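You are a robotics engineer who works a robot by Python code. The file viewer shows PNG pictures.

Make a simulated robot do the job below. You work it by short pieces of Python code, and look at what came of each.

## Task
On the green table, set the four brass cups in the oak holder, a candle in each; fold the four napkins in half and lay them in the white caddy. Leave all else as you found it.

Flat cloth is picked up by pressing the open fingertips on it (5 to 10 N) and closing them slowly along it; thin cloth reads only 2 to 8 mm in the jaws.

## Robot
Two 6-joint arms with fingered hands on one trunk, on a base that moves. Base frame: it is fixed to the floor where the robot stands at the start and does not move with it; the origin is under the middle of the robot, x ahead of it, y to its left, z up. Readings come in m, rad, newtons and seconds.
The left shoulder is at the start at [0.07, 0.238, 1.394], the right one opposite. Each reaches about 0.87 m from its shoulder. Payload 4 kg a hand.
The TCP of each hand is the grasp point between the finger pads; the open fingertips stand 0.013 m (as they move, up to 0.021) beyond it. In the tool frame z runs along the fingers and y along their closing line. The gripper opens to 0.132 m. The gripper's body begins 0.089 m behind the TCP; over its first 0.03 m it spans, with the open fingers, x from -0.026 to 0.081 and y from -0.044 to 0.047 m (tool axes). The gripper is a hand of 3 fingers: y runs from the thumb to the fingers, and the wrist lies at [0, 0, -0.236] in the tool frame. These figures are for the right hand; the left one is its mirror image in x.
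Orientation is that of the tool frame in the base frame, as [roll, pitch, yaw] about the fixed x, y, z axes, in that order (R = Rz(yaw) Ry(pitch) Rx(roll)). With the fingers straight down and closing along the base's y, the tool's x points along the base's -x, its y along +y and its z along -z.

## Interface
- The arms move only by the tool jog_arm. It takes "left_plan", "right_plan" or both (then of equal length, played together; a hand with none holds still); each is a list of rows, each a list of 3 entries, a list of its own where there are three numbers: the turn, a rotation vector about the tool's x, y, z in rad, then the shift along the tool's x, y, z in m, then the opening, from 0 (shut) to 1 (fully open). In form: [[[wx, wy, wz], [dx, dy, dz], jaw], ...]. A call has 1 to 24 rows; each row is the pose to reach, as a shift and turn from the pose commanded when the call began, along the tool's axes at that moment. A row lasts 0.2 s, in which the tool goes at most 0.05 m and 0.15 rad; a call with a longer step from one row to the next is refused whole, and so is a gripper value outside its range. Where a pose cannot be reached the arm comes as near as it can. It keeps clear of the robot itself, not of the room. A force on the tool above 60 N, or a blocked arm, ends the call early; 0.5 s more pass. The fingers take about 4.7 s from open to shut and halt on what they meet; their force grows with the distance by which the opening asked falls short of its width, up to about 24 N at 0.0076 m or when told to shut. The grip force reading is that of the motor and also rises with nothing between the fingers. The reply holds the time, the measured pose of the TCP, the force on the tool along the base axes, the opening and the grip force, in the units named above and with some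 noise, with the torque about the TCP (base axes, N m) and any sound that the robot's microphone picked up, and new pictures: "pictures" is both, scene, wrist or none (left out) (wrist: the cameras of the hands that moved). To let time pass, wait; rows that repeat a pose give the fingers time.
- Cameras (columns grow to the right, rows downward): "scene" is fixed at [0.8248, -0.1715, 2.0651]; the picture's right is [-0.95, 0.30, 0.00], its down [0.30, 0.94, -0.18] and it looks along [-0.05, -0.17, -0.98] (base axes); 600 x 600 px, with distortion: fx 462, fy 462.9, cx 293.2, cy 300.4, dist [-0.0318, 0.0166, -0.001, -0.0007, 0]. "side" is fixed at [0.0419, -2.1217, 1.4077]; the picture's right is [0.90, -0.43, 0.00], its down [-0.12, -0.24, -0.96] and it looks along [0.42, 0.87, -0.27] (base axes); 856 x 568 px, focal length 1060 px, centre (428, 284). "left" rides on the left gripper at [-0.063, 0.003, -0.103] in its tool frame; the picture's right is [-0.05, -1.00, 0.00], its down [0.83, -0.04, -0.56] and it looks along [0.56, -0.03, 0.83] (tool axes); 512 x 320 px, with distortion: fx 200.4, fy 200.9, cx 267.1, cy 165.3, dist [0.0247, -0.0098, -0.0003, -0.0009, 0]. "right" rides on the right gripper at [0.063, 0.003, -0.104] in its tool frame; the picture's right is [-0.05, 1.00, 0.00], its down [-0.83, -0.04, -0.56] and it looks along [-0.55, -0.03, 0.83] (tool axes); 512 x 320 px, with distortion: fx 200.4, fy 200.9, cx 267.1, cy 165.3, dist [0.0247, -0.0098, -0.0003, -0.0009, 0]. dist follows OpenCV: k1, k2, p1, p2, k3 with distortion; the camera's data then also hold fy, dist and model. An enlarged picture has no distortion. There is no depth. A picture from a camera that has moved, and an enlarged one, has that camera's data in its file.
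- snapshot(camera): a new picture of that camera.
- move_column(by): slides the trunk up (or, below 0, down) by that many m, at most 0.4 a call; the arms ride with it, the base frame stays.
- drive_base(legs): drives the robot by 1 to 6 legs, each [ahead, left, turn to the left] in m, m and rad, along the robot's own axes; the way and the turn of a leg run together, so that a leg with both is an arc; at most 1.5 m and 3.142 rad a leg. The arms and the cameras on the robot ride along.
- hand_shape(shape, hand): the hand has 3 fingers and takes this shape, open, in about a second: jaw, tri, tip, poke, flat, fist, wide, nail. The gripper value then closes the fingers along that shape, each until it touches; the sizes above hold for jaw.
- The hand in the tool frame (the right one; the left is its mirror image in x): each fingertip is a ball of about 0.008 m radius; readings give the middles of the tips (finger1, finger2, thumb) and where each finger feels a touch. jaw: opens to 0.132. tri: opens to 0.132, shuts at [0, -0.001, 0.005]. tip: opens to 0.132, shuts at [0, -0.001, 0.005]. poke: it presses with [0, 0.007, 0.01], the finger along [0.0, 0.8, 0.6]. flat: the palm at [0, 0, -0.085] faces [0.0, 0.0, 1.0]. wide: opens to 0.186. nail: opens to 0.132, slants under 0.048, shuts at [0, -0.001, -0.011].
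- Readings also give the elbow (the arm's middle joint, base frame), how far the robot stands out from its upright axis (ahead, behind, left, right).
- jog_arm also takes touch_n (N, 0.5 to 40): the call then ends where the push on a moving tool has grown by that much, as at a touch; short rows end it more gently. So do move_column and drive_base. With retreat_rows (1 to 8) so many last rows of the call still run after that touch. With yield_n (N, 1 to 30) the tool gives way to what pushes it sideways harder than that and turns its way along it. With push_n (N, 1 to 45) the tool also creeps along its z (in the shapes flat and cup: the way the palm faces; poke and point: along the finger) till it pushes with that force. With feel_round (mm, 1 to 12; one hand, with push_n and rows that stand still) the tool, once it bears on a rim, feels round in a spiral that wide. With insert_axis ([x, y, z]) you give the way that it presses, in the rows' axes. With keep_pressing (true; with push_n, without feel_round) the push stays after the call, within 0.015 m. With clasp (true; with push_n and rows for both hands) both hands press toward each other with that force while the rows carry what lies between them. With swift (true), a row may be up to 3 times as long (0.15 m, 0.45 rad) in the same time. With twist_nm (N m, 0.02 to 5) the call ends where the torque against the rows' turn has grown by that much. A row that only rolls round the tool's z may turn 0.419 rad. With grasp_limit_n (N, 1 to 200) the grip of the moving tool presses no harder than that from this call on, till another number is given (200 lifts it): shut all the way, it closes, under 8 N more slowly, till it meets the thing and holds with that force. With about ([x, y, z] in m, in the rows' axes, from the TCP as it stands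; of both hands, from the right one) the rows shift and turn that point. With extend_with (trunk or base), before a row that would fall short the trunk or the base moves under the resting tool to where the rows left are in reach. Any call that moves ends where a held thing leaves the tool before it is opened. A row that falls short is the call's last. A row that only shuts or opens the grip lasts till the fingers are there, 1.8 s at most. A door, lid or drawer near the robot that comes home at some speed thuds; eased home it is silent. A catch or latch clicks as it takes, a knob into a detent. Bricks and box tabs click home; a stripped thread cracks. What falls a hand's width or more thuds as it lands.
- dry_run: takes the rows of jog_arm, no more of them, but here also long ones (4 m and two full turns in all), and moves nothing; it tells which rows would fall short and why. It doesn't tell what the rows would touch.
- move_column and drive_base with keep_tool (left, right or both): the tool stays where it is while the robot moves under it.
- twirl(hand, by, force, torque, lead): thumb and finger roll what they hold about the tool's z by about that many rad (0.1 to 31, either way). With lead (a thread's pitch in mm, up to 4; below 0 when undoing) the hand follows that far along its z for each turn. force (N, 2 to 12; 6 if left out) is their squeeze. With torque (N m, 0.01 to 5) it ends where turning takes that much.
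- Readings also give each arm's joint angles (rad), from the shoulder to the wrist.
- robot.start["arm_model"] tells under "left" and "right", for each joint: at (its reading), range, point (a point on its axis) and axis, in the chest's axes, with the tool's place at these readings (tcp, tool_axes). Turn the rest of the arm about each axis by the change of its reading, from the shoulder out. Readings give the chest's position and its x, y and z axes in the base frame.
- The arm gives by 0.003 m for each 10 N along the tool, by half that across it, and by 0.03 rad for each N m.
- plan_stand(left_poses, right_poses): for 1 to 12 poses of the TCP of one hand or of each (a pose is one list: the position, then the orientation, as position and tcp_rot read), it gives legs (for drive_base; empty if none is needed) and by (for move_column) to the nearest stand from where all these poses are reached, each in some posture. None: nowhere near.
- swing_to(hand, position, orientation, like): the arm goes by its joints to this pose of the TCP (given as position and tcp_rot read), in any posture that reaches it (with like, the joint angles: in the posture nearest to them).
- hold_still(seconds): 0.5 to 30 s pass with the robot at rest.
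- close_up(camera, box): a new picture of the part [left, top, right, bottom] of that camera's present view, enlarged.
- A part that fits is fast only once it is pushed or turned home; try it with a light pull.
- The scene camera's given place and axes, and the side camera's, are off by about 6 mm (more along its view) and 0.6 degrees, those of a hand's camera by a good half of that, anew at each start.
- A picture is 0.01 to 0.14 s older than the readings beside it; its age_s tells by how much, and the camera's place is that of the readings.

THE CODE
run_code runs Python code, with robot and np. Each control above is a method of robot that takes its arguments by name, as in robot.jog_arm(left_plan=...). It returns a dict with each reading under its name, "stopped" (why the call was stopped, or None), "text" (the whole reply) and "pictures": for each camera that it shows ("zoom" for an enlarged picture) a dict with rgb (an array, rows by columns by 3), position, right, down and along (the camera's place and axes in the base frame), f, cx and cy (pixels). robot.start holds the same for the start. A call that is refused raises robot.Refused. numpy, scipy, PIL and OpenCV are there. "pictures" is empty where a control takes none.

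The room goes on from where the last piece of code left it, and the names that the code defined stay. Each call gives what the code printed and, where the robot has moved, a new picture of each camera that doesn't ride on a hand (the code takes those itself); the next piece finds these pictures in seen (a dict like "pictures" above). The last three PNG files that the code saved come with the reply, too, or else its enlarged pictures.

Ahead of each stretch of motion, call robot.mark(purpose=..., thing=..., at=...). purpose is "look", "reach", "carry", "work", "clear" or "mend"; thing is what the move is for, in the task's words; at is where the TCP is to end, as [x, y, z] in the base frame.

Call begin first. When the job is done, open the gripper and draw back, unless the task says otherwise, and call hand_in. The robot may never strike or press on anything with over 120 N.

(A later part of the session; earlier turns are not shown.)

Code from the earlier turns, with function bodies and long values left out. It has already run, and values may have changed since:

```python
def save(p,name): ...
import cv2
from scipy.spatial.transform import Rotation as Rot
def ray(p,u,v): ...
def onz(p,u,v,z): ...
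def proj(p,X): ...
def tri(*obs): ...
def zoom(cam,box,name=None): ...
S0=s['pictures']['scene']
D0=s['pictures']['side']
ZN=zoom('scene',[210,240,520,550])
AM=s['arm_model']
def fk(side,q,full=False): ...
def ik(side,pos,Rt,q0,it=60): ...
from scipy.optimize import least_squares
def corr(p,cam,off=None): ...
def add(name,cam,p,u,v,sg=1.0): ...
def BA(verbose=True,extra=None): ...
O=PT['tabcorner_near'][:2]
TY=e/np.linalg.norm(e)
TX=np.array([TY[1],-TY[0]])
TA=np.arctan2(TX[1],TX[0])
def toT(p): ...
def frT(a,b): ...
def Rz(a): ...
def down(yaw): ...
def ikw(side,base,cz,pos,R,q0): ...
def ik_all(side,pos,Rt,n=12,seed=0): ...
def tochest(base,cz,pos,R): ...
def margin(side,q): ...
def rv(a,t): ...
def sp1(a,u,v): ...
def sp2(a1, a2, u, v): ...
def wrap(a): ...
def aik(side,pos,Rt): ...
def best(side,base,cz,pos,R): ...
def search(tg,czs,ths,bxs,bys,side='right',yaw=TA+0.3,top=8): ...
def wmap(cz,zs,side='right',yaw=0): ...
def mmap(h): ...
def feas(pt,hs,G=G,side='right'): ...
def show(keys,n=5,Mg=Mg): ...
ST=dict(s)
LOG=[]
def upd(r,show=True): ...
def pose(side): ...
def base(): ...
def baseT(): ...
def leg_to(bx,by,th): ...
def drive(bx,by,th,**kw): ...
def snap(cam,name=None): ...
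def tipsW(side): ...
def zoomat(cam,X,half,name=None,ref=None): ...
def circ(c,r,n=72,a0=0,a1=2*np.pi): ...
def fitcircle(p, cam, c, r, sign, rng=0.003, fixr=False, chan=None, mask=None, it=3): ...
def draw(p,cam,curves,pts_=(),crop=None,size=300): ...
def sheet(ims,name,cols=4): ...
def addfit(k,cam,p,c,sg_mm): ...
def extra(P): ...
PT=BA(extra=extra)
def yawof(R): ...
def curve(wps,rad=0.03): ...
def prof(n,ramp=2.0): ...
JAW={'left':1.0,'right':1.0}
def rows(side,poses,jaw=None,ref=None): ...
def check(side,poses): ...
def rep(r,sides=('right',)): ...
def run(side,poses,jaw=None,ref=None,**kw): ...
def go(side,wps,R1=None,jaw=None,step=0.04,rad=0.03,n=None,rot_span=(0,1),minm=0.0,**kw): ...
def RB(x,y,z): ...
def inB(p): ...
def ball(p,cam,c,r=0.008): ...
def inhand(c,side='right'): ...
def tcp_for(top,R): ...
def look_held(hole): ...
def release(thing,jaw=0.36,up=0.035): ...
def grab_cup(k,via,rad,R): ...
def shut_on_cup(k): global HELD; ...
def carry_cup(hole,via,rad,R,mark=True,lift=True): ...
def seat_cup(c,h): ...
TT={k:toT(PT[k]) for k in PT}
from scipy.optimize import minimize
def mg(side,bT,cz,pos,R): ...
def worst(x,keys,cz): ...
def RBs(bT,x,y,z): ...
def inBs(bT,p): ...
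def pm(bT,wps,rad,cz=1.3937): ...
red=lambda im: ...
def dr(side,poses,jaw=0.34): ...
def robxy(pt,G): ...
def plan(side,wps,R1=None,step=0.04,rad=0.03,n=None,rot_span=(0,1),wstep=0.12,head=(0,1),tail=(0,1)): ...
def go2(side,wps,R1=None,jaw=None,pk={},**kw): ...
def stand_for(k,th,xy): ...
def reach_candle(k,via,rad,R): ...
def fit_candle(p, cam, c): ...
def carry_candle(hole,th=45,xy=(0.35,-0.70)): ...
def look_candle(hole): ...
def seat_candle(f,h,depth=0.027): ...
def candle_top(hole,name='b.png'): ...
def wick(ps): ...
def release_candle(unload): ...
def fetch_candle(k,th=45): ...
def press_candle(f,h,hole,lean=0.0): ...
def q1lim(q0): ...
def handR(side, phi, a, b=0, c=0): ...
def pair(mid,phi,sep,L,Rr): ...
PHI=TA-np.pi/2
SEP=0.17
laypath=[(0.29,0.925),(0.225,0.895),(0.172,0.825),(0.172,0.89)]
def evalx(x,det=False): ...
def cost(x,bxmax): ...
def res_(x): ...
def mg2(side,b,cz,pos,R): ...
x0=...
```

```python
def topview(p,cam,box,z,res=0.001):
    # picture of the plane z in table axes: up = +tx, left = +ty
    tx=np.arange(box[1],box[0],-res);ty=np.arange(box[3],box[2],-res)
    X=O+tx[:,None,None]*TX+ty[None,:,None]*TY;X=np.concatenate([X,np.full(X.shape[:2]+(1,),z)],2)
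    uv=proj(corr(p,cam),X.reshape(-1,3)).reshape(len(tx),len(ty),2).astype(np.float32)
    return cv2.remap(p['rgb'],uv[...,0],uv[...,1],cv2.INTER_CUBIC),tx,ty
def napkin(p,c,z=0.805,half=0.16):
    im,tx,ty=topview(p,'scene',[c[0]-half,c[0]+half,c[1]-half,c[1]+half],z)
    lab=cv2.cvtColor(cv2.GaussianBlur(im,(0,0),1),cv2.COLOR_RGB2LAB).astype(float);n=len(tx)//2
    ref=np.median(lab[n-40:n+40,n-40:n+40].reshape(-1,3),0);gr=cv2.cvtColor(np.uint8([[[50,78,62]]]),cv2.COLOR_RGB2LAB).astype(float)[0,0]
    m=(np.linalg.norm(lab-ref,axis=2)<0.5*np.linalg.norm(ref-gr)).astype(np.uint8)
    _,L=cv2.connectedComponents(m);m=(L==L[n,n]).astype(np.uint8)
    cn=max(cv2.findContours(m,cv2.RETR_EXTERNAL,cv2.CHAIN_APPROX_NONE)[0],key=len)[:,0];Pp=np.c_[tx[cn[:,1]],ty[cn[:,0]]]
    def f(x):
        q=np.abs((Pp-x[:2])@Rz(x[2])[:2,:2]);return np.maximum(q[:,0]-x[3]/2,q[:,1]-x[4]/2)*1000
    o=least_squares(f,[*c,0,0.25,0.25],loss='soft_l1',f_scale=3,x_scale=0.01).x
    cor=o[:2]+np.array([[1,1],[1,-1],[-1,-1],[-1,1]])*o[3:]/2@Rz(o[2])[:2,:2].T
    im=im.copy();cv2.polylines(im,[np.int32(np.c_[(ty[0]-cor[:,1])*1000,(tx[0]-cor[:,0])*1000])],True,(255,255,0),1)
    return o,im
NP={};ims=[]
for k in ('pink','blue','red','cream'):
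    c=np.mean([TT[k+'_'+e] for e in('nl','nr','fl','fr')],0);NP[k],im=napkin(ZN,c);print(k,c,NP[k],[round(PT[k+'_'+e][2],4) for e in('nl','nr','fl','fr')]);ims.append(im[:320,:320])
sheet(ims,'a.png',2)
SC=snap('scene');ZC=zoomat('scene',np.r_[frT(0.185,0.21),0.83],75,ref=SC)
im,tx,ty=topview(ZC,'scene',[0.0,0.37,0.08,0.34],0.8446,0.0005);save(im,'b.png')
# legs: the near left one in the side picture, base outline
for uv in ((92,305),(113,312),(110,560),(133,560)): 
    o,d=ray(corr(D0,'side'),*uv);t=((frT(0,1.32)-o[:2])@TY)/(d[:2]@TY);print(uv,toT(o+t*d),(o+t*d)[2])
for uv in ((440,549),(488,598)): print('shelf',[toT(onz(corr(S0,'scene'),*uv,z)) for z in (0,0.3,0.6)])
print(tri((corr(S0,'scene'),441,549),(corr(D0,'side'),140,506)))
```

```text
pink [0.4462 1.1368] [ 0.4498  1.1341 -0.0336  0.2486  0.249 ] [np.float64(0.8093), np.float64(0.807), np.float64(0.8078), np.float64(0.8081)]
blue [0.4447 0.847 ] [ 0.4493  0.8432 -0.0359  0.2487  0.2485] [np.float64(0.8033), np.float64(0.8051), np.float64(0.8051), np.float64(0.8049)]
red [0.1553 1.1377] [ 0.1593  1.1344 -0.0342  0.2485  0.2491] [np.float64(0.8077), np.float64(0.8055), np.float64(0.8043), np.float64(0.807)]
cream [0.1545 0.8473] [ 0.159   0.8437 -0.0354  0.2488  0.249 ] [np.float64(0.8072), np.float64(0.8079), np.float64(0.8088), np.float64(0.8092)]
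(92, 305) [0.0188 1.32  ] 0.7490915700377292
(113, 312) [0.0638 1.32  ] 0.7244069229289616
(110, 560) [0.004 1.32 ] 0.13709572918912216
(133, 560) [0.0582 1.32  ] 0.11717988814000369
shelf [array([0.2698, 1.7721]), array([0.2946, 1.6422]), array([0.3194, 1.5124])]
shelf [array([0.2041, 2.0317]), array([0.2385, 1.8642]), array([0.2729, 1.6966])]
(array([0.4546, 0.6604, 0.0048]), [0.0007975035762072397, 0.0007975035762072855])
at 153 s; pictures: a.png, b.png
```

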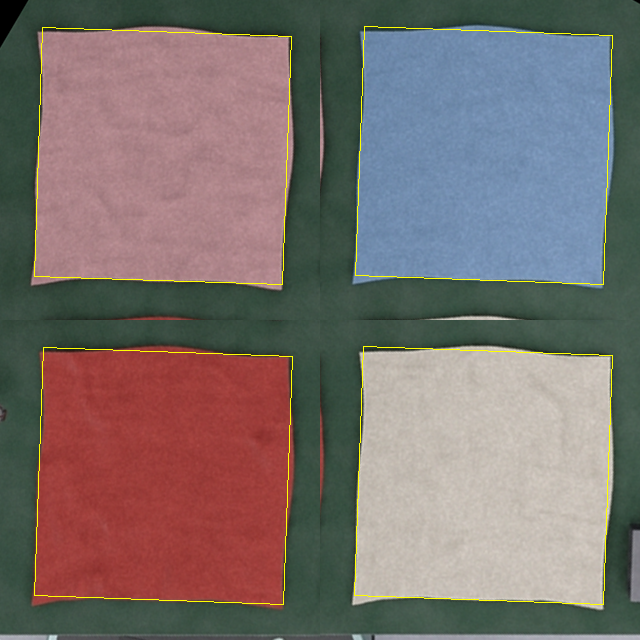

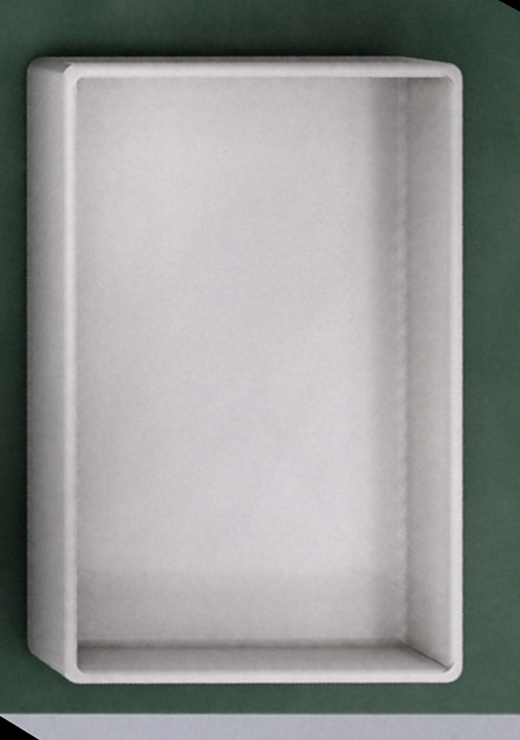

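```python
SEP=0.18
for cz in (1.25,1.27):
  for x in (0.61,0.625,0.64,0.655):
    print(cz,x,[round(mg2('right',[0,0,0],cz,*pair([x,0,z],0,SEP,(0.1,),(0.1,))['right'])[0],2) for z in (0.812,0.87,0.95,0.97)],[round(mg2('left',[0,0,0],cz,*pair([x,0,z],0,SEP,(0.1,),(0.1,))['left'])[0],2) for z in (0.812,0.87,0.95,0.97)])
laypath=[(0.29,0.945),(0.225,0.90),(0.17,0.825),(0.16,0.90)]
def evalx(x,det=False):
    b=np.r_[frT(x[0],x[1]),TA+x[2]];ms=[]
    for ty,z in laypath:
        P=pair(np.r_[frT(0.183,ty),z],PHI,SEP,(x[4],x[5]),(x[6],x[7]))
        for sd in P: ms.append(mg2(sd,b,x[3],*P[sd]))
    return ms if det else np.array([m[0] for m in ms])
for wb in (1.2,3):
  def res_(x):
    m=evalx(x);return np.r_[x[4],x[6],1.2*x[5],wb*x[7],20*np.maximum(0,0.04-m),10*max(0,0.2-x[4]-x[6])]
  for czs in ((1.15,1.49),(1.249,1.251)):
    o=least_squares(res_,[-0.18,0.75,-0.96,1.25,0.1,-0.4,0.55,0.2],bounds=([-0.4,0.4,-1.5,czs[0],-.3,-.7,-.3,-.6],[-0.165,0.9,0,czs[1],.9,.6,.9,.6]),diff_step=1e-4,max_nfev=60)
    print(wb,round(o.cost,3),o.x[:2],np.degrees(o.x[2]).round(1),o.x[3].round(3),np.degrees(o.x[4:]).round(0),evalx(o.x).round(2))
```

```text
1.25 0.61 [np.float64(0.05), np.float64(0.04), np.float64(-0.03), np.float64(-0.07)] [np.float64(0.05), np.float64(0.04), np.float64(-0.03), np.float64(-0.07)]
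1.25 0.625 [np.float64(0.1), np.float64(0.08), np.float64(0.02), np.float64(-0.03)] [np.float64(0.1), np.float64(0.08), np.float64(0.01), np.float64(-0.03)]
1.25 0.64 [np.float64(0.14), np.float64(0.12), np.float64(0.07), np.float64(0.02)] [np.float64(0.14), np.float64(0.12), np.float64(0.06), np.float64(0.02)]
1.25 0.655 [np.float64(0.07), np.float64(0.16), np.float64(0.13), np.float64(0.08)] [np.float64(0.08), np.float64(0.16), np.float64(0.12), np.float64(0.08)]
1.27 0.61 [np.float64(0.06), np.float64(0.04), np.float64(0.01), np.float64(-0.03)] [np.float64(0.06), np.float64(0.04), np.float64(0.01), np.float64(-0.03)]
1.27 0.625 [np.float64(0.11), np.float64(0.08), np.float64(0.06), np.float64(0.02)] [np.float64(0.11), np.float64(0.08), np.float64(0.06), np.float64(0.01)]
1.27 0.64 [np.float64(0.13), np.float64(0.12), np.float64(0.11), np.float64(0.07)] [np.float64(0.13), np.float64(0.12), np.float64(0.11), np.float64(0.06)]
1.27 0.655 [np.float64(0.03), np.float64(0.16), np.float64(0.15), np.float64(0.13)] [np.float64(0.04), np.float64(0.16), np.float64(0.15), np.float64(0.12)]
1.2 0.675 [-0.1804  0.7419] -53.2 1.242 [  3. -24.  33.  13.] [0.07 0.   0.07 0.18 0.02 0.4  0.09 0.26]
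1.2 0.505 [-0.1781  0.7406] -53.0 1.25 [  2. -24.  33.  13.] [0.04 0.01 0.04 0.19 0.03 0.4  0.1  0.27]
3 0.93 [-0.1795  0.7438] -53.3 1.239 [  3. -24.  33.  12.] [ 0.07 -0.    0.07  0.18  0.02  0.41  0.08  0.26]
3 0.66 [-0.1777  0.7424] -53.0 1.25 [  2. -25.  33.  13.] [0.03 0.02 0.04 0.2  0.02 0.4  0.1  0.28]
at 153 s; pictures: none, as the robot has not moved
```

```python
def dr2(PL,PR,jl=None,jr=None):
    return robot.dry_run(left_plan=rows('left',PL,jl),right_plan=rows('right',PR,jr))['text']
def run2(PL,PR,jl=None,jr=None,refs=(None,None),**kw):
    a=rows('left',PL,jl,refs[0]);b=rows('right',PR,jr,refs[1])
    r=upd(robot.jog_arm(left_plan=a,right_plan=b,**kw));JAW['left']=a[-1][2];JAW['right']=b[-1][2];rep(r,('left','right'));return r
def chk2(PL,PR,b=None,cz=None):
    b=base() if b is None else b;cz=ST['chest position'][2] if cz is None else cz
    for sd,P in (('left',PL),('right',PR)): print(sd,np.array([mg2(sd,b,cz,*p)[0] for p in P]).round(2))
A0=0.1;XR=0.64
P=pair(RB(XR,0,1.005),base()[2],SEP,(A0,),(A0,))
n=19
PL=plan('left',[RB(0.61,0.17,0.99),P['left'][0]],P['left'][1],rad=0.06,n=n)
PR=plan('right',[RB(0.48,-0.55,0.995),RB(0.61,-0.32,1.005),P['right'][0]],P['right'][1],rad=[0.1,0.1],n=n)
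chk2(PL,PR);print(dr2(PL,PR,0.46,0.46))
print(max(np.linalg.norm(PR[i+1][0]-PR[i][0]) for i in range(n-1)))
```

```text
left [0.2  0.2  0.19 0.19 0.18 0.18 0.18 0.18 0.18 0.18 0.19 0.19 0.18 0.17
 0.15 0.14 0.13 0.12 0.12]
right [0.4  0.42 0.45 0.4  0.31 0.24 0.19 0.15 0.12 0.1  0.1  0.11 0.12 0.14
 0.16 0.19 0.21 0.15 0.12]
every row is in reach
left fingertips at the last pose, as now bent (base frame): [[0.61, 0.039, 1.002], [0.589, 0.051, 1.0], [0.521, -0.081, 1.002]]
right fingertips at the last pose, as now bent (base frame): [[0.719, -0.08, 1.001], [0.739, -0.093, 0.998], [0.697, -0.138, 1.0]]
0.041102829664122494
at 153 s; pictures: scene, side
```

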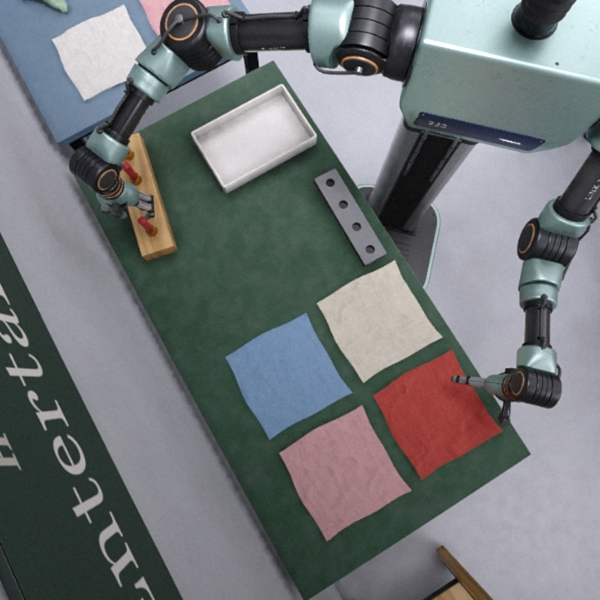

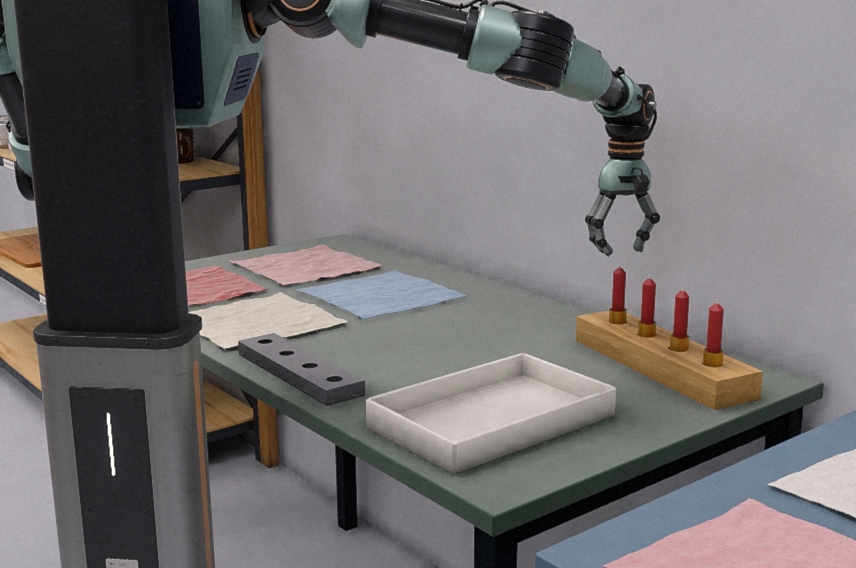

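```python
NC={k:(NP[k][:2]+np.mean([TT[k+'_'+e] for e in('nl','nr','fl','fr')],0))/2 for k in NP};NA=-0.03
robot.mark(purpose='reach',thing='napkin',at=[*map(float,frT(*NC['cream'])),0.815])
run2(PL,PR,0.46,0.46)
drive(*(NC['cream']-XR*np.array([np.cos(NA),np.sin(NA)])),np.degrees(NA))
r=upd(robot.move_column(by=1.262-ST['chest position'][2]));rep(r,('left','right'));print(r['chest position'],r['left_fingertips'],r['right_fingertips'])
def both(name='h.png'):
    a=snap('left');b=snap('right');save(cv2.resize(np.hstack([a['rgb'],b['rgb']]),None,fx=1.4,fy=1.4),name);return a,b
HL,HR=both()
zoomat('side',np.r_[frT(*NC['cream']),0.85],85,'b.png')
for sd in('left','right'): print(sd,toT(pose(sd)[0])-NC['cream'])
```

```text
left t 157.6 stop None pos [0.559, -0.0173, 1.0055] rot [3.138, 0.098, 2.588] F [0.0, 0.1, 0.2] w 0.0608 gf 0.0
right t 157.6 stop None pos [0.7144, -0.1122, 1.0047] rot [-3.138, -0.096, 2.588] F [0.2, 0.1, 0.0] w 0.0604 gf 0.0
    {"left joints allow a turn about the tool's z of": [3.142, -2.793], "right joints allow a turn about the tool's z of": [2.793, -3.142]}
drive None [-0.4834  0.8644 -2.0886] t 160.9
left t 163.1 stop None pos [0.5417, -0.1799, 0.8753] rot [3.138, 0.098, 1.764] F [0.1, 0.2, 0.2] w 0.0608 gf 0.0
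right t 163.1 stop None pos [0.578, -0.3572, 0.8739] rot [3.138, -0.099, 1.759] F [0.4, 0.0, 0.1] w 0.0604 gf 0.0
[-0.0644, -0.3917, 1.2616] [[-0.0124, 0.0376, 0.0053], [0.0125, 0.0379, 0.0048], [0.0004, -0.0404, 0.004]] [[0.0113, 0.0383, 0.0045], [-0.0131, 0.0384, 0.0052], [0.0, -0.0394, 0.0038]]
left [0.0046 0.0888]
right [-0.0001 -0.0921]
at 163 s; pictures: scene, side, h.png, b.png
```

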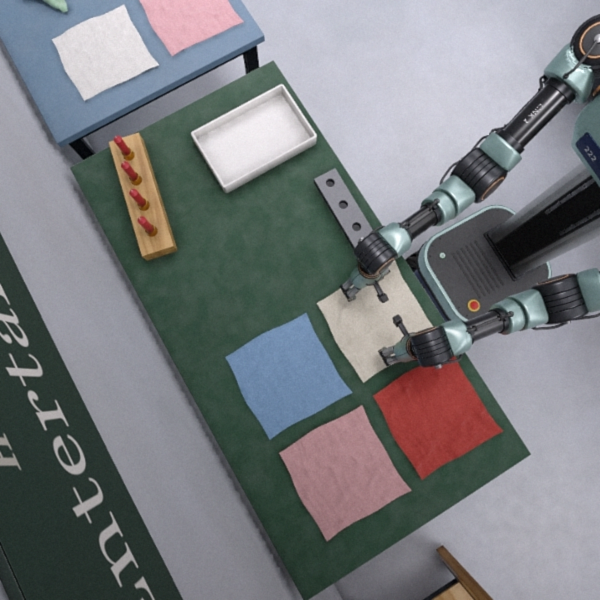

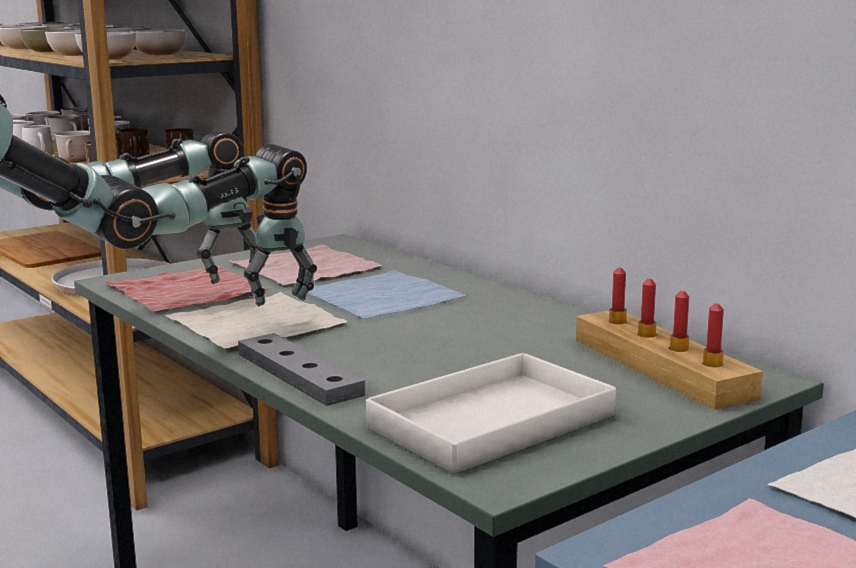

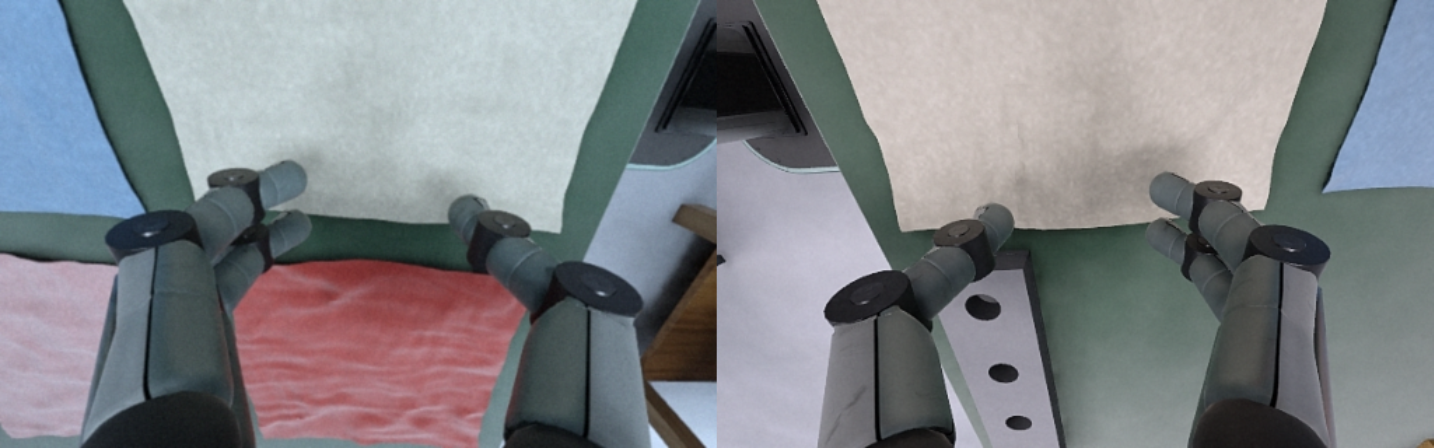

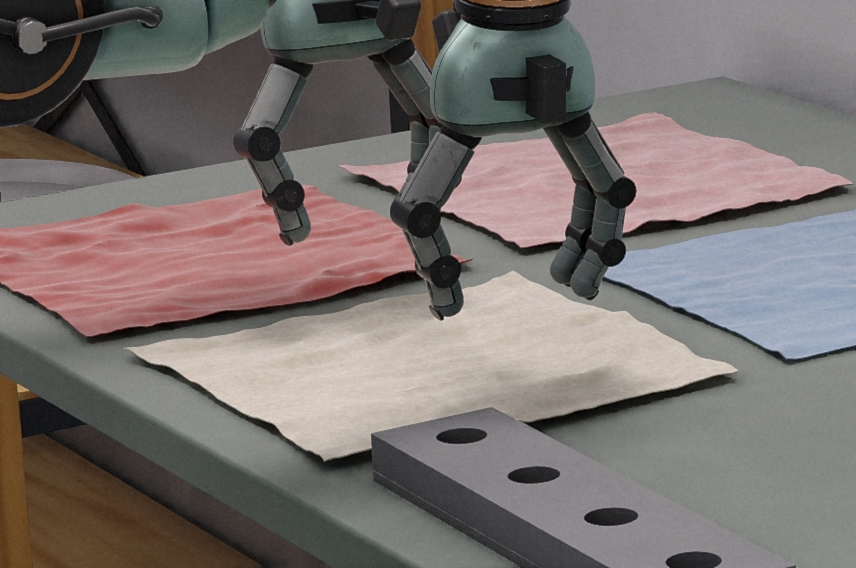

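```python
A0=0.05
def pinch_pose(k,z): return pair(np.r_[frT(*(NC[k]+[0.0007,0])),z],TA+NA,SEP,(A0,),(A0,))
P=pinch_pose('cream',0.824)
PL=plan('left',[P['left'][0]],P['left'][1],n=5);PR=plan('right',[P['right'][0]],P['right'][1],n=5)
chk2(PL,PR);t=dr2(PL,PR,0.46,0.46);print(t)
assert 'every row' in t
run2(PL,PR,0.46,0.46)
robot.mark(purpose='work',thing='napkin',at=[*map(float,frT(*NC['cream'])),0.817])
r=run2([pose('left')]*5,[pose('right')]*5,0.46,0.46,push_n=7)
print(tipsW('left'),tipsW('right'))
HL,HR=both()
zoomat('side',np.r_[frT(*NC['cream']),0.83],70,'b.png')
```

```text
left [0.13 0.12 0.12 0.12 0.12]
right [0.12 0.12 0.11 0.11 0.11]
every row is in reach
left fingertips at the last pose, as now bent (base frame): [[0.581, -0.183, 0.819], [0.576, -0.16, 0.818], [0.502, -0.187, 0.819]]
right fingertips at the last pose, as now bent (base frame): [[0.61, -0.336, 0.818], [0.615, -0.359, 0.817], [0.537, -0.363, 0.819]]
left t 164.6 stop None pos [0.5417, -0.1784, 0.8232] rot [-3.14, 0.051, 1.766] F [0.1, -0.1, 0.0] w 0.0608 gf 0.0
right t 164.6 stop None pos [0.5759, -0.3556, 0.823] rot [3.14, -0.051, 1.765] F [0.3, -0.2, 0.1] w 0.0604 gf 0.1
    {"left joints allow a turn about the tool's z of": [3.142, -2.793], "right joints allow a turn about the tool's z of": [2.793, -3.142]}
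left t 166.1 stop None pos [0.541, -0.1795, 0.8146] rot [3.135, 0.049, 1.766] F [-0.6, 0.3, 6.9] w 0.0608 gf 0.0
right t 166.1 stop None pos [0.576, -0.3553, 0.8148] rot [3.131, -0.049, 1.764] F [0.2, -1.0, 7.7] w 0.0604 gf 0.1
    {'left_mean force': [0.16, 0.39, 2.73], 'left_touch': [None, [0.0161, 0.0382, 0.0147], None], 'right_mean force': [0.35, -0.44, 3.11], 'right_touch': [None, [-0.0158, 0.0384, 0.0144], [-0.0045, -0.0447, 0.0138]], "left joints allow a turn about the tool's z of": [3.142, -2.793], "right joints allow a turn about the tool's z of": [2.793, -3.142]}
[[ 0.5804 -0.1846  0.8102]
 [ 0.5758 -0.1601  0.8094]
 [ 0.5014 -0.1871  0.8103]] [[ 0.6114 -0.3367  0.8113]
 [ 0.6162 -0.3605  0.8094]
 [ 0.5372 -0.3631  0.8106]]
at 166 s; pictures: scene, side, h.png, b.png
```

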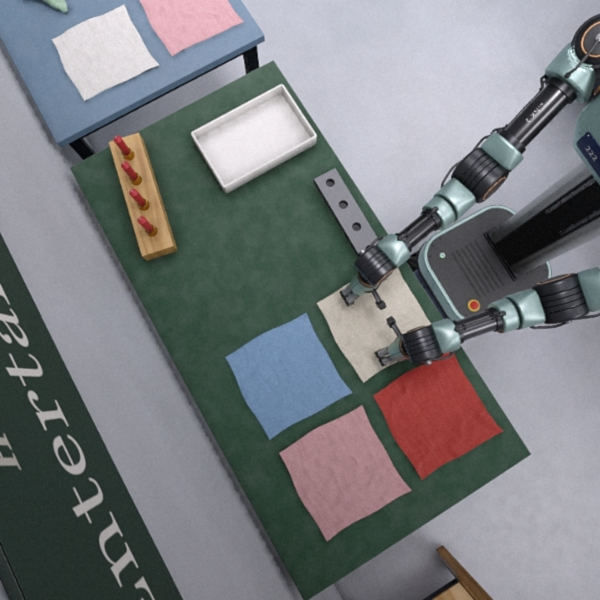

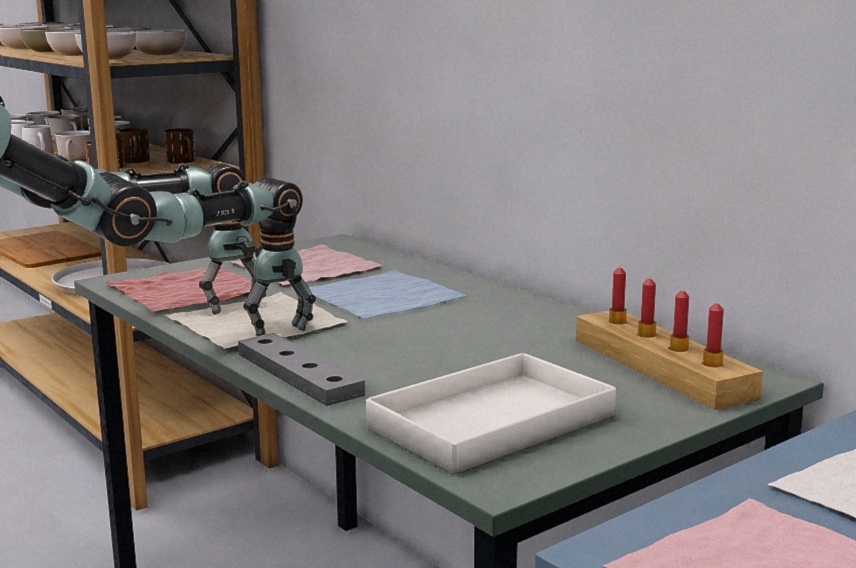

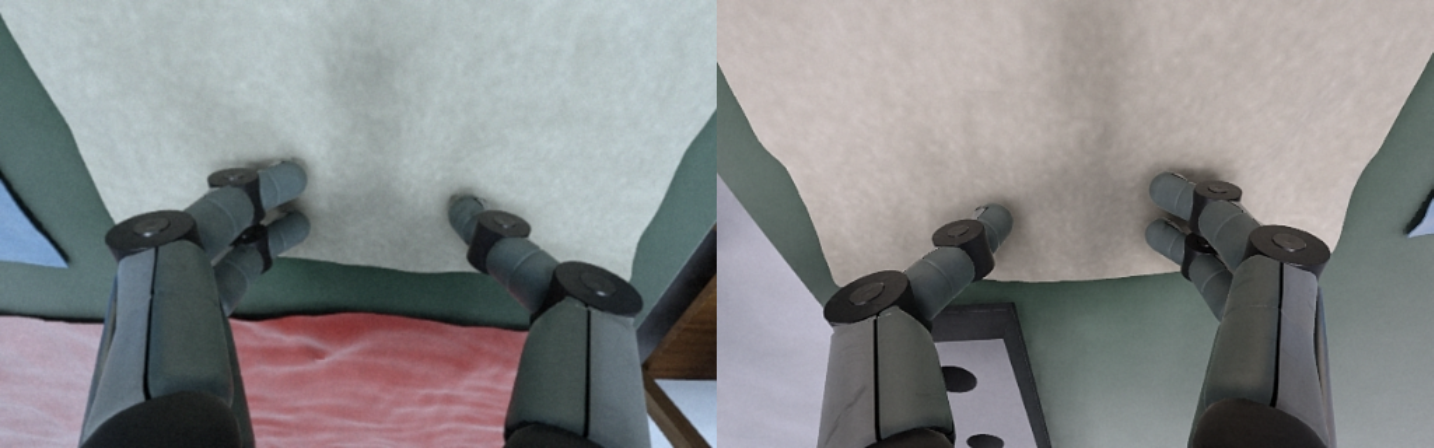

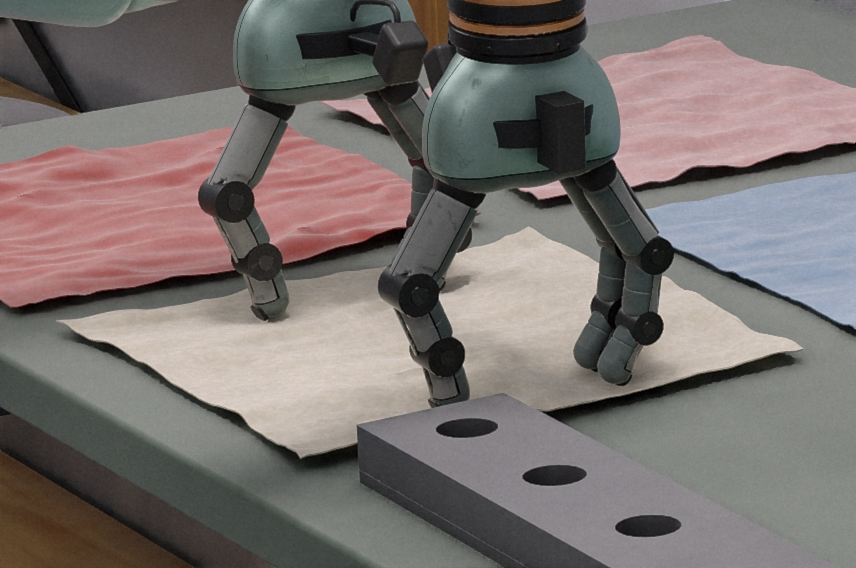

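```python
def leaned(sd,b):
    p,R=pose(sd);phi=TA+NA;ax=np.array([-np.sin(phi),np.cos(phi),0]);return p,Rot.from_rotvec(ax*b).as_matrix()@R
n=14;J=[0.46,0.46]+list(np.linspace(0.42,0.0,12))
r=run2([leaned('left',-0.018)]*n,[leaned('right',-0.012)]*n,J,J,push_n=7,grasp_limit_n=24)
print(r['left_fingertips'],r['right_fingertips'])
HL,HR=both()
zoomat('side',np.r_[frT(*NC['cream']),0.83],70,'b.png')
zoomat('scene',np.r_[frT(*NC['cream']),0.81],80,'a.png')
```

```text
left t 167.7 stop stopped in row 4 (right hand): the held thing left the tool; the commanded pose is now the measured one pos [0.5429, -0.1789, 0.8133] rot [3.121, 0.049, 1.765] F [0.2, 0.1, 0.5] w 0.0281 gf 8.4
right t 167.7 stop stopped in row 4 (right hand): the held thing left the tool; the commanded pose is now the measured one pos [0.5778, -0.3546, 0.8151] rot [3.124, -0.047, 1.764] F [0.5, -0.2, 2.5] w 0.0498 gf 0.1
    {'left_mean force': [0.18, 0.03, 6.17], 'right_mean force': [0.96, -0.41, 6.23], "left joints allow a turn about the tool's z of": [3.142, -2.793], "right joints allow a turn about the tool's z of": [2.793, -3.142], 'stopped in row 4 (right hand)': 'the held thing left the tool; the commanded pose is now the measured one'}
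[[-0.0109, 0.0187, 0.0028], [0.012, 0.0176, 0.0029], [0.0, -0.0179, 0.0021]] [[0.012, 0.0334, 0.005], [-0.0117, 0.0338, 0.0049], [-0.0006, -0.0322, 0.0047]]
at 169 s; pictures: scene, side, h.png, b.png, a.png
```

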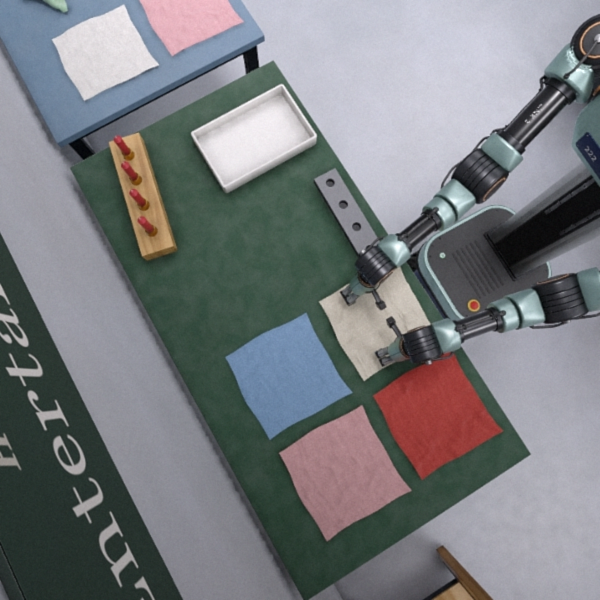

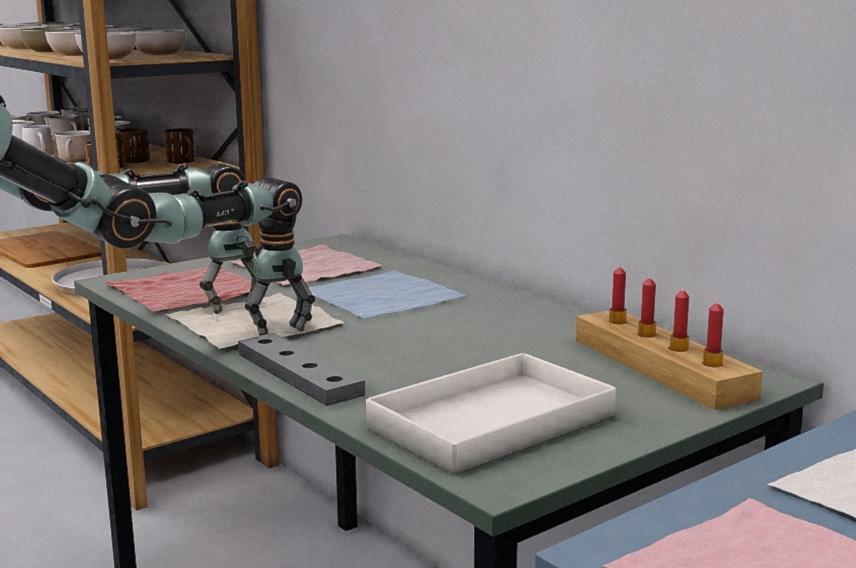

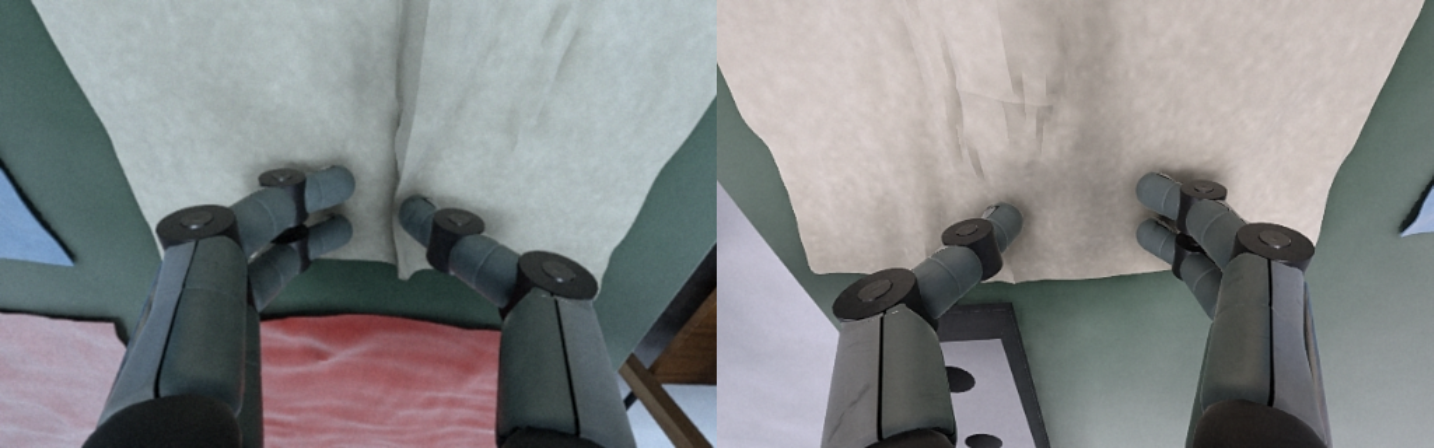

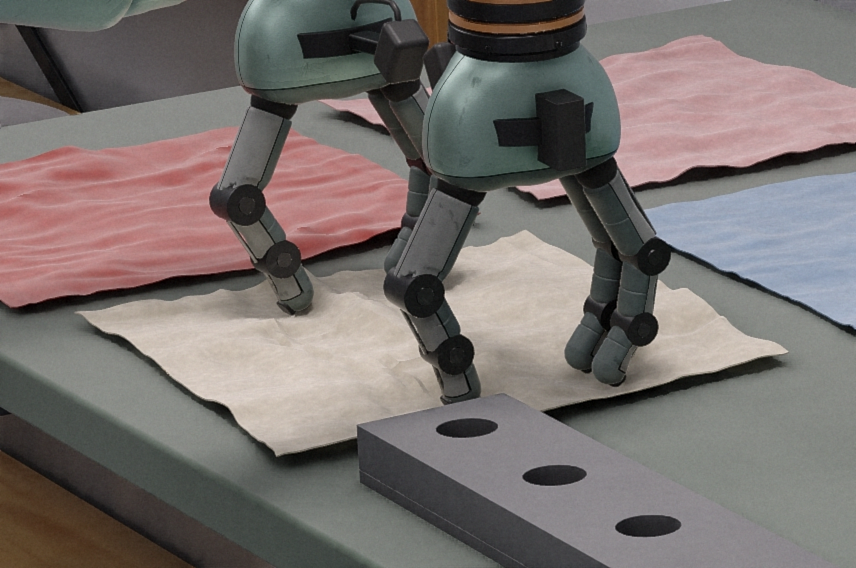

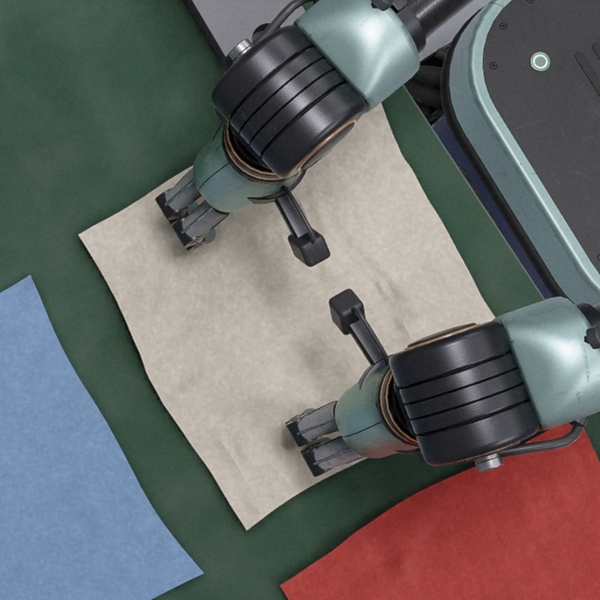

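```python
print(r['text'])
a=zoom('left',[170,70,370,220]);b=zoom('right',[170,70,370,220])
save(cv2.resize(np.hstack([a['rgb'],b['rgb']]),None,fx=1.4,fy=1.4),'h.png')
def naptop(k,name,p=None,z=0.805):
    c=NC[k];p=zoomat('scene',np.r_[frT(*c),0.81],90) if p is None else p
    im,tx,ty=topview(p,'scene',[c[0]-0.16,c[0]+0.16,c[1]-0.16,c[1]+0.16],z,0.0005);return im
im0=naptop('cream',None,ZN);im1=naptop('cream',None)
save(np.hstack([im0,im1]),'a.png')
```

```text
time_s: 167.7
left_position: [0.5429, -0.1789, 0.8133]
left_tcp_rot: [3.121, 0.049, 1.765]
left_wrist_force: [0.2, 0.1, 0.5]
left_mean force: [0.18, 0.03, 6.17]
left_moment: [-0.01, -0.03, 0.01]
left_gripper_width: 0.0281
left_gripper_force: 8.4
left_shape: jaw
left_fingertips: [[-0.0109, 0.0187, 0.0028], [0.012, 0.0176, 0.0029], [0.0, -0.0179, 0.0021]]
left_joint angles: [0.84, -0.236, 0.0, 0.735, -0.112, -1.555, 0.176]
left_elbow: [0.216, -0.171, 1.076]
right_position: [0.5778, -0.3546, 0.8151]
right_tcp_rot: [3.124, -0.047, 1.764]
right_wrist_force: [0.5, -0.2, 2.5]
right_mean force: [0.96, -0.41, 6.23]
right_moment: [0.0, 0.05, -0.01]
right_gripper_width: 0.0498
right_gripper_force: 0.1
right_shape: jaw
right_fingertips: [[0.012, 0.0334, 0.005], [-0.0117, 0.0338, 0.0049], [-0.0006, -0.0322, 0.0047]]
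right_joint angles: [0.855, -0.244, 0.0, 0.709, -0.117, -1.552, 0.183]
right_elbow: [0.281, -0.488, 1.081]
left joints allow a turn about the tool's z of: [3.142, -2.793]
right joints allow a turn about the tool's z of: [2.793, -3.142]
trunk travel left (down, up): [-0.707, 0.233]
robot x, y, heading: [-0.0706, -0.3933, 0.191]
stands out: [0.71, 0.26, 0.3, 0.3]
chest position: [-0.0643, -0.3916, 1.2616]
chest axes: [[0.9814, 0.1917, -0.0035], [-0.1917, 0.9814, -0.0001], [0.0034, 0.0007, 1.0]]
stopped in row 4 (right hand): the held thing left the tool; the commanded pose is now the measured one
at 169 s; pictures: h.png, a.png
```

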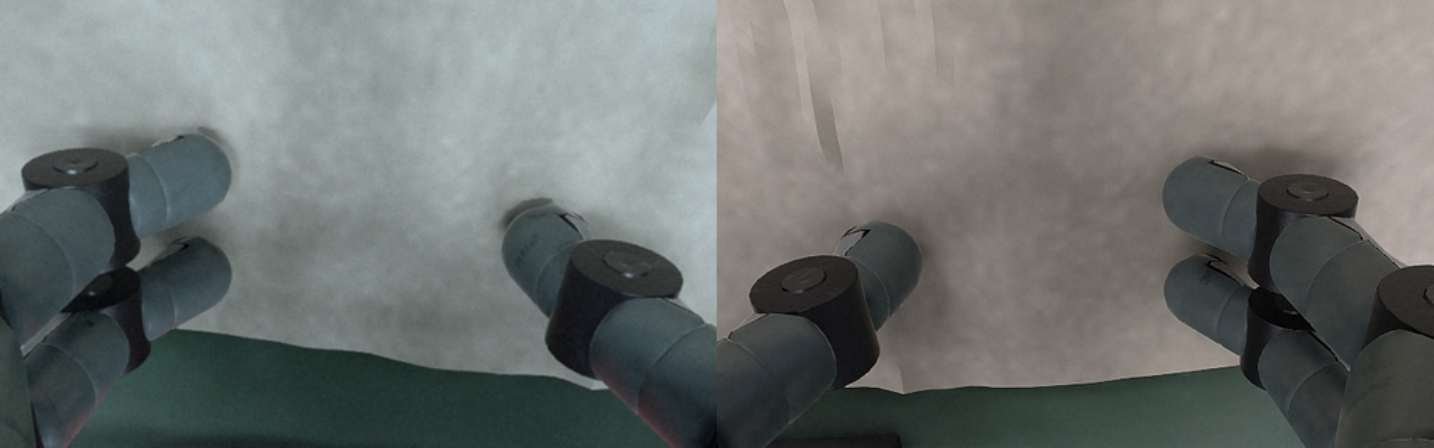

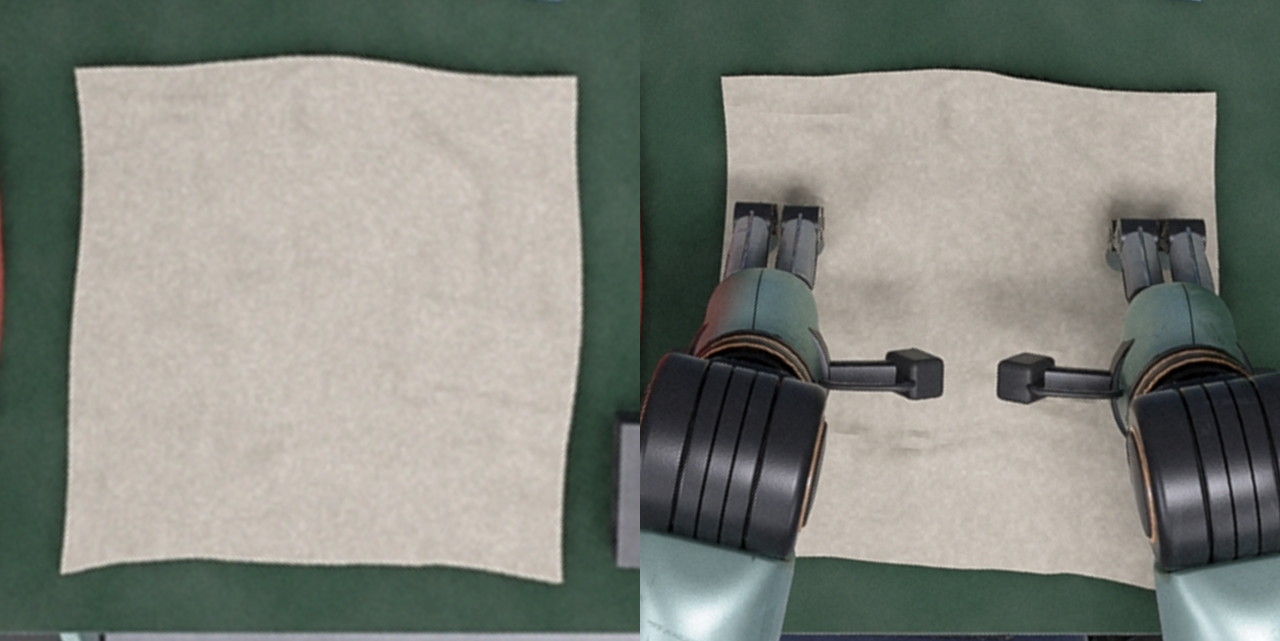

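```python
phi=TA+NA;ax=np.array([-np.sin(phi),np.cos(phi),0]);fw=np.array([np.cos(phi),np.sin(phi),0])
for L in LOG[-3:]:
    for sd in('left','right'):
        F=np.array(L[sd+'_wrist_force']);M=np.array(L[sd+'_moment']);print(sd,F,M,'M about crease %.3f, about fore axis %.3f'%(M@ax,M@fw),L[sd+'_tcp_rot'])
SD=snap('side');p=zoomat('side',np.r_[frT(*NC['cream']),0.81],62,'b.png',ref=SD)
HL,HR=snap('left'),snap('right');c=NC['cream']
box=[c[0]-0.16,c[0]+0.16,c[1]-0.16,c[1]+0.16]
save(np.hstack([topview(HL,'left',box,0.806,0.0005)[0],topview(HR,'right',box,0.806,0.0005)[0]]),'a.png')
for sd in('left','right'): print(sd,toT(pose(sd)[0])-c)
```

```text
left [ 0.1 -0.1  0. ] [ 0.01 -0.01  0.01] M about crease -0.012, about fore axis 0.008 [-3.14, 0.051, 1.766]
right [ 0.3 -0.2  0.1] [0.03 0.04 0.01] M about crease 0.033, about fore axis 0.037 [3.14, -0.051, 1.765]
left [-0.6  0.3  6.9] [ 0.1  -0.18  0.03] M about crease -0.196, about fore axis 0.063 [3.135, 0.049, 1.766]
right [ 0.2 -1.   7.7] [-0.01 -0.1   0.01] M about crease -0.096, about fore axis -0.029 [3.131, -0.049, 1.764]
left [0.2 0.1 0.5] [-0.01 -0.03  0.01] M about crease -0.027, about fore axis -0.016 [3.121, 0.049, 1.765]
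right [ 0.5 -0.2  2.5] [ 0.    0.05 -0.01] M about crease 0.049, about fore axis 0.010 [3.124, -0.047, 1.764]
left [0.0059 0.0895]
right [ 0.0003 -0.0895]
at 169 s; pictures: b.png, a.png
```

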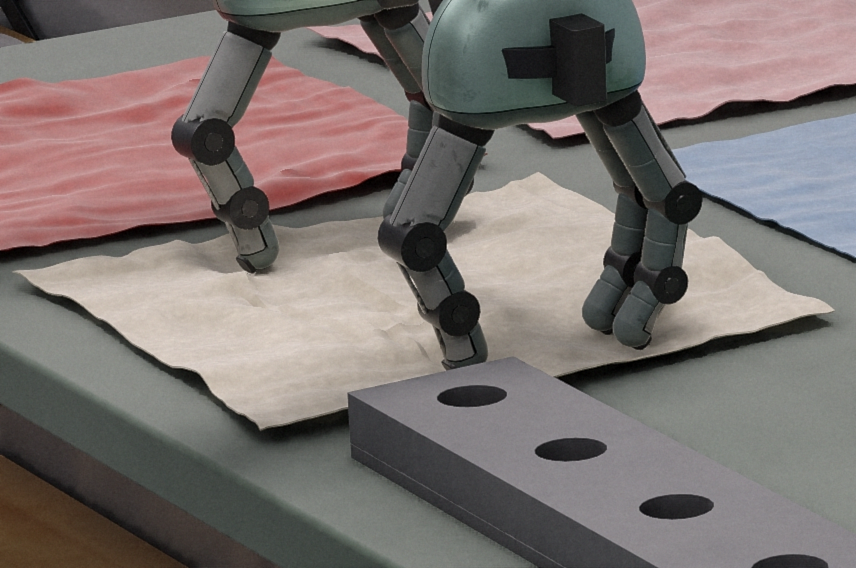

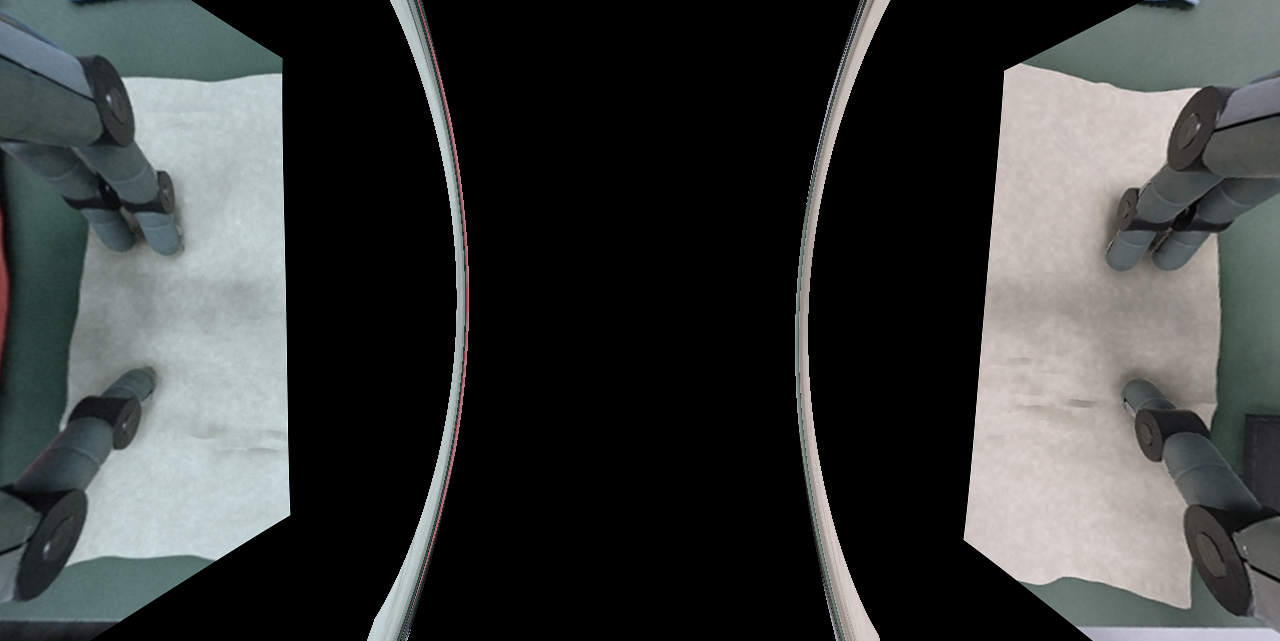

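```python
robot.mark(purpose='mend',thing='napkin',at=[*map(float,frT(*NC['cream'])),0.815])
tL=np.r_[frT(*(NC['cream']+[0.0012,0.089])),0.8175];tR=np.r_[frT(*(NC['cream']+[-0.0095,-0.090])),0.8175]
d=tL-tR;phi=np.arctan2(d[1],d[0])-np.pi/2;print(np.degrees(phi-TA))
RL,RR=handR('left',phi,0.04,-0.008),handR('right',phi,0.04,-0.009)
def hop(sd,t,R):
    p,R0=pose(sd);return [(p+[0,0,0.005],R0),(np.r_[p[:2],0.824],R0),(np.r_[(p[:2]+t[:2])/2,0.826],R),(np.r_[t[:2],0.825],R),(np.r_[t[:2],0.821],R),(t,R)]
PL,PR=hop('left',tL,RL),hop('right',tR,RR);J=[0.38,0.38,0.44,0.48,0.48,0.48]
t=dr2(PL,PR,J,J);print(t);assert 'every row' in t
run2(PL,PR,J,J)
r=run2([pose('left')]*4,[pose('right')]*4,0.48,0.48,push_n=8)
def cop(r):
    for sd in('left','right'):
        R=pose(sd)[1];F=np.array(r[sd+'_wrist_force']);M=np.array(r[sd+'_moment'])-M0[sd];print(sd,'centre of pressure toward the fingers %.3f'%(-(M@np.cross([0,0,1],R[:,1]))/F[2]))
M0={'left':np.array([0.01,-0.01,0.01]),'right':np.array([0.03,0.04,0.01])};cop(r)
for sd in('left','right'): print(sd,toT(pose(sd)[0])-NC['cream'])
HL,HR=snap('left'),snap('right')
save(np.hstack([topview(HL,'left',box,0.806,0.0005)[0][:,:320],topview(HR,'right',box,0.806,0.0005)[0][:,320:]]),'a.png')
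```

```text
-3.4208725934285784
every row is in reach
left fingertips at the last pose, as now bent (base frame): [[0.573, -0.187, 0.814], [0.57, -0.163, 0.813], [0.5, -0.187, 0.813]]
right fingertips at the last pose, as now bent (base frame): [[0.598, -0.34, 0.812], [0.603, -0.363, 0.812], [0.533, -0.363, 0.812]]
left t 170.6 stop None pos [0.5384, -0.1803, 0.8174] rot [3.129, 0.045, 1.74] F [0.0, 0.1, 0.1] w 0.0631 gf 0.0
right t 170.6 stop None pos [0.5677, -0.3579, 0.8163] rot [3.131, -0.04, 1.738] F [0.3, -0.2, 0.1] w 0.0627 gf 0.1
    {"left joints allow a turn about the tool's z of": [3.142, -2.793], "right joints allow a turn about the tool's z of": [2.793, -3.142]}
left t 171.5 stop None pos [0.5389, -0.1808, 0.8143] rot [3.128, 0.045, 1.74] F [-0.8, 0.2, 9.6] w 0.0635 gf 0.1
right t 171.5 stop None pos [0.5675, -0.3579, 0.8148] rot [3.129, -0.038, 1.738] F [0.4, -0.9, 8.0] w 0.0627 gf 0.0
    {'left_mean force': [-0.09, 0.19, 3.8], 'left_touch': [None, [0.0163, 0.0397, 0.0138], [0.0043, -0.0467, 0.0128]], 'right_mean force': [0.22, -0.81, 4.88], 'right_touch': [None, None, [-0.0051, -0.044, 0.0143]], "left joints allow a turn about the tool's z of": [3.142, -2.793], "right joints allow a turn about the tool's z of": [2.793, -3.142]}
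left centre of pressure toward the fingers -0.020
right centre of pressure toward the fingers -0.015
left [0.0016 0.0886]
right [-0.0105 -0.0904]
at 172 s; pictures: scene, side, a.png
```

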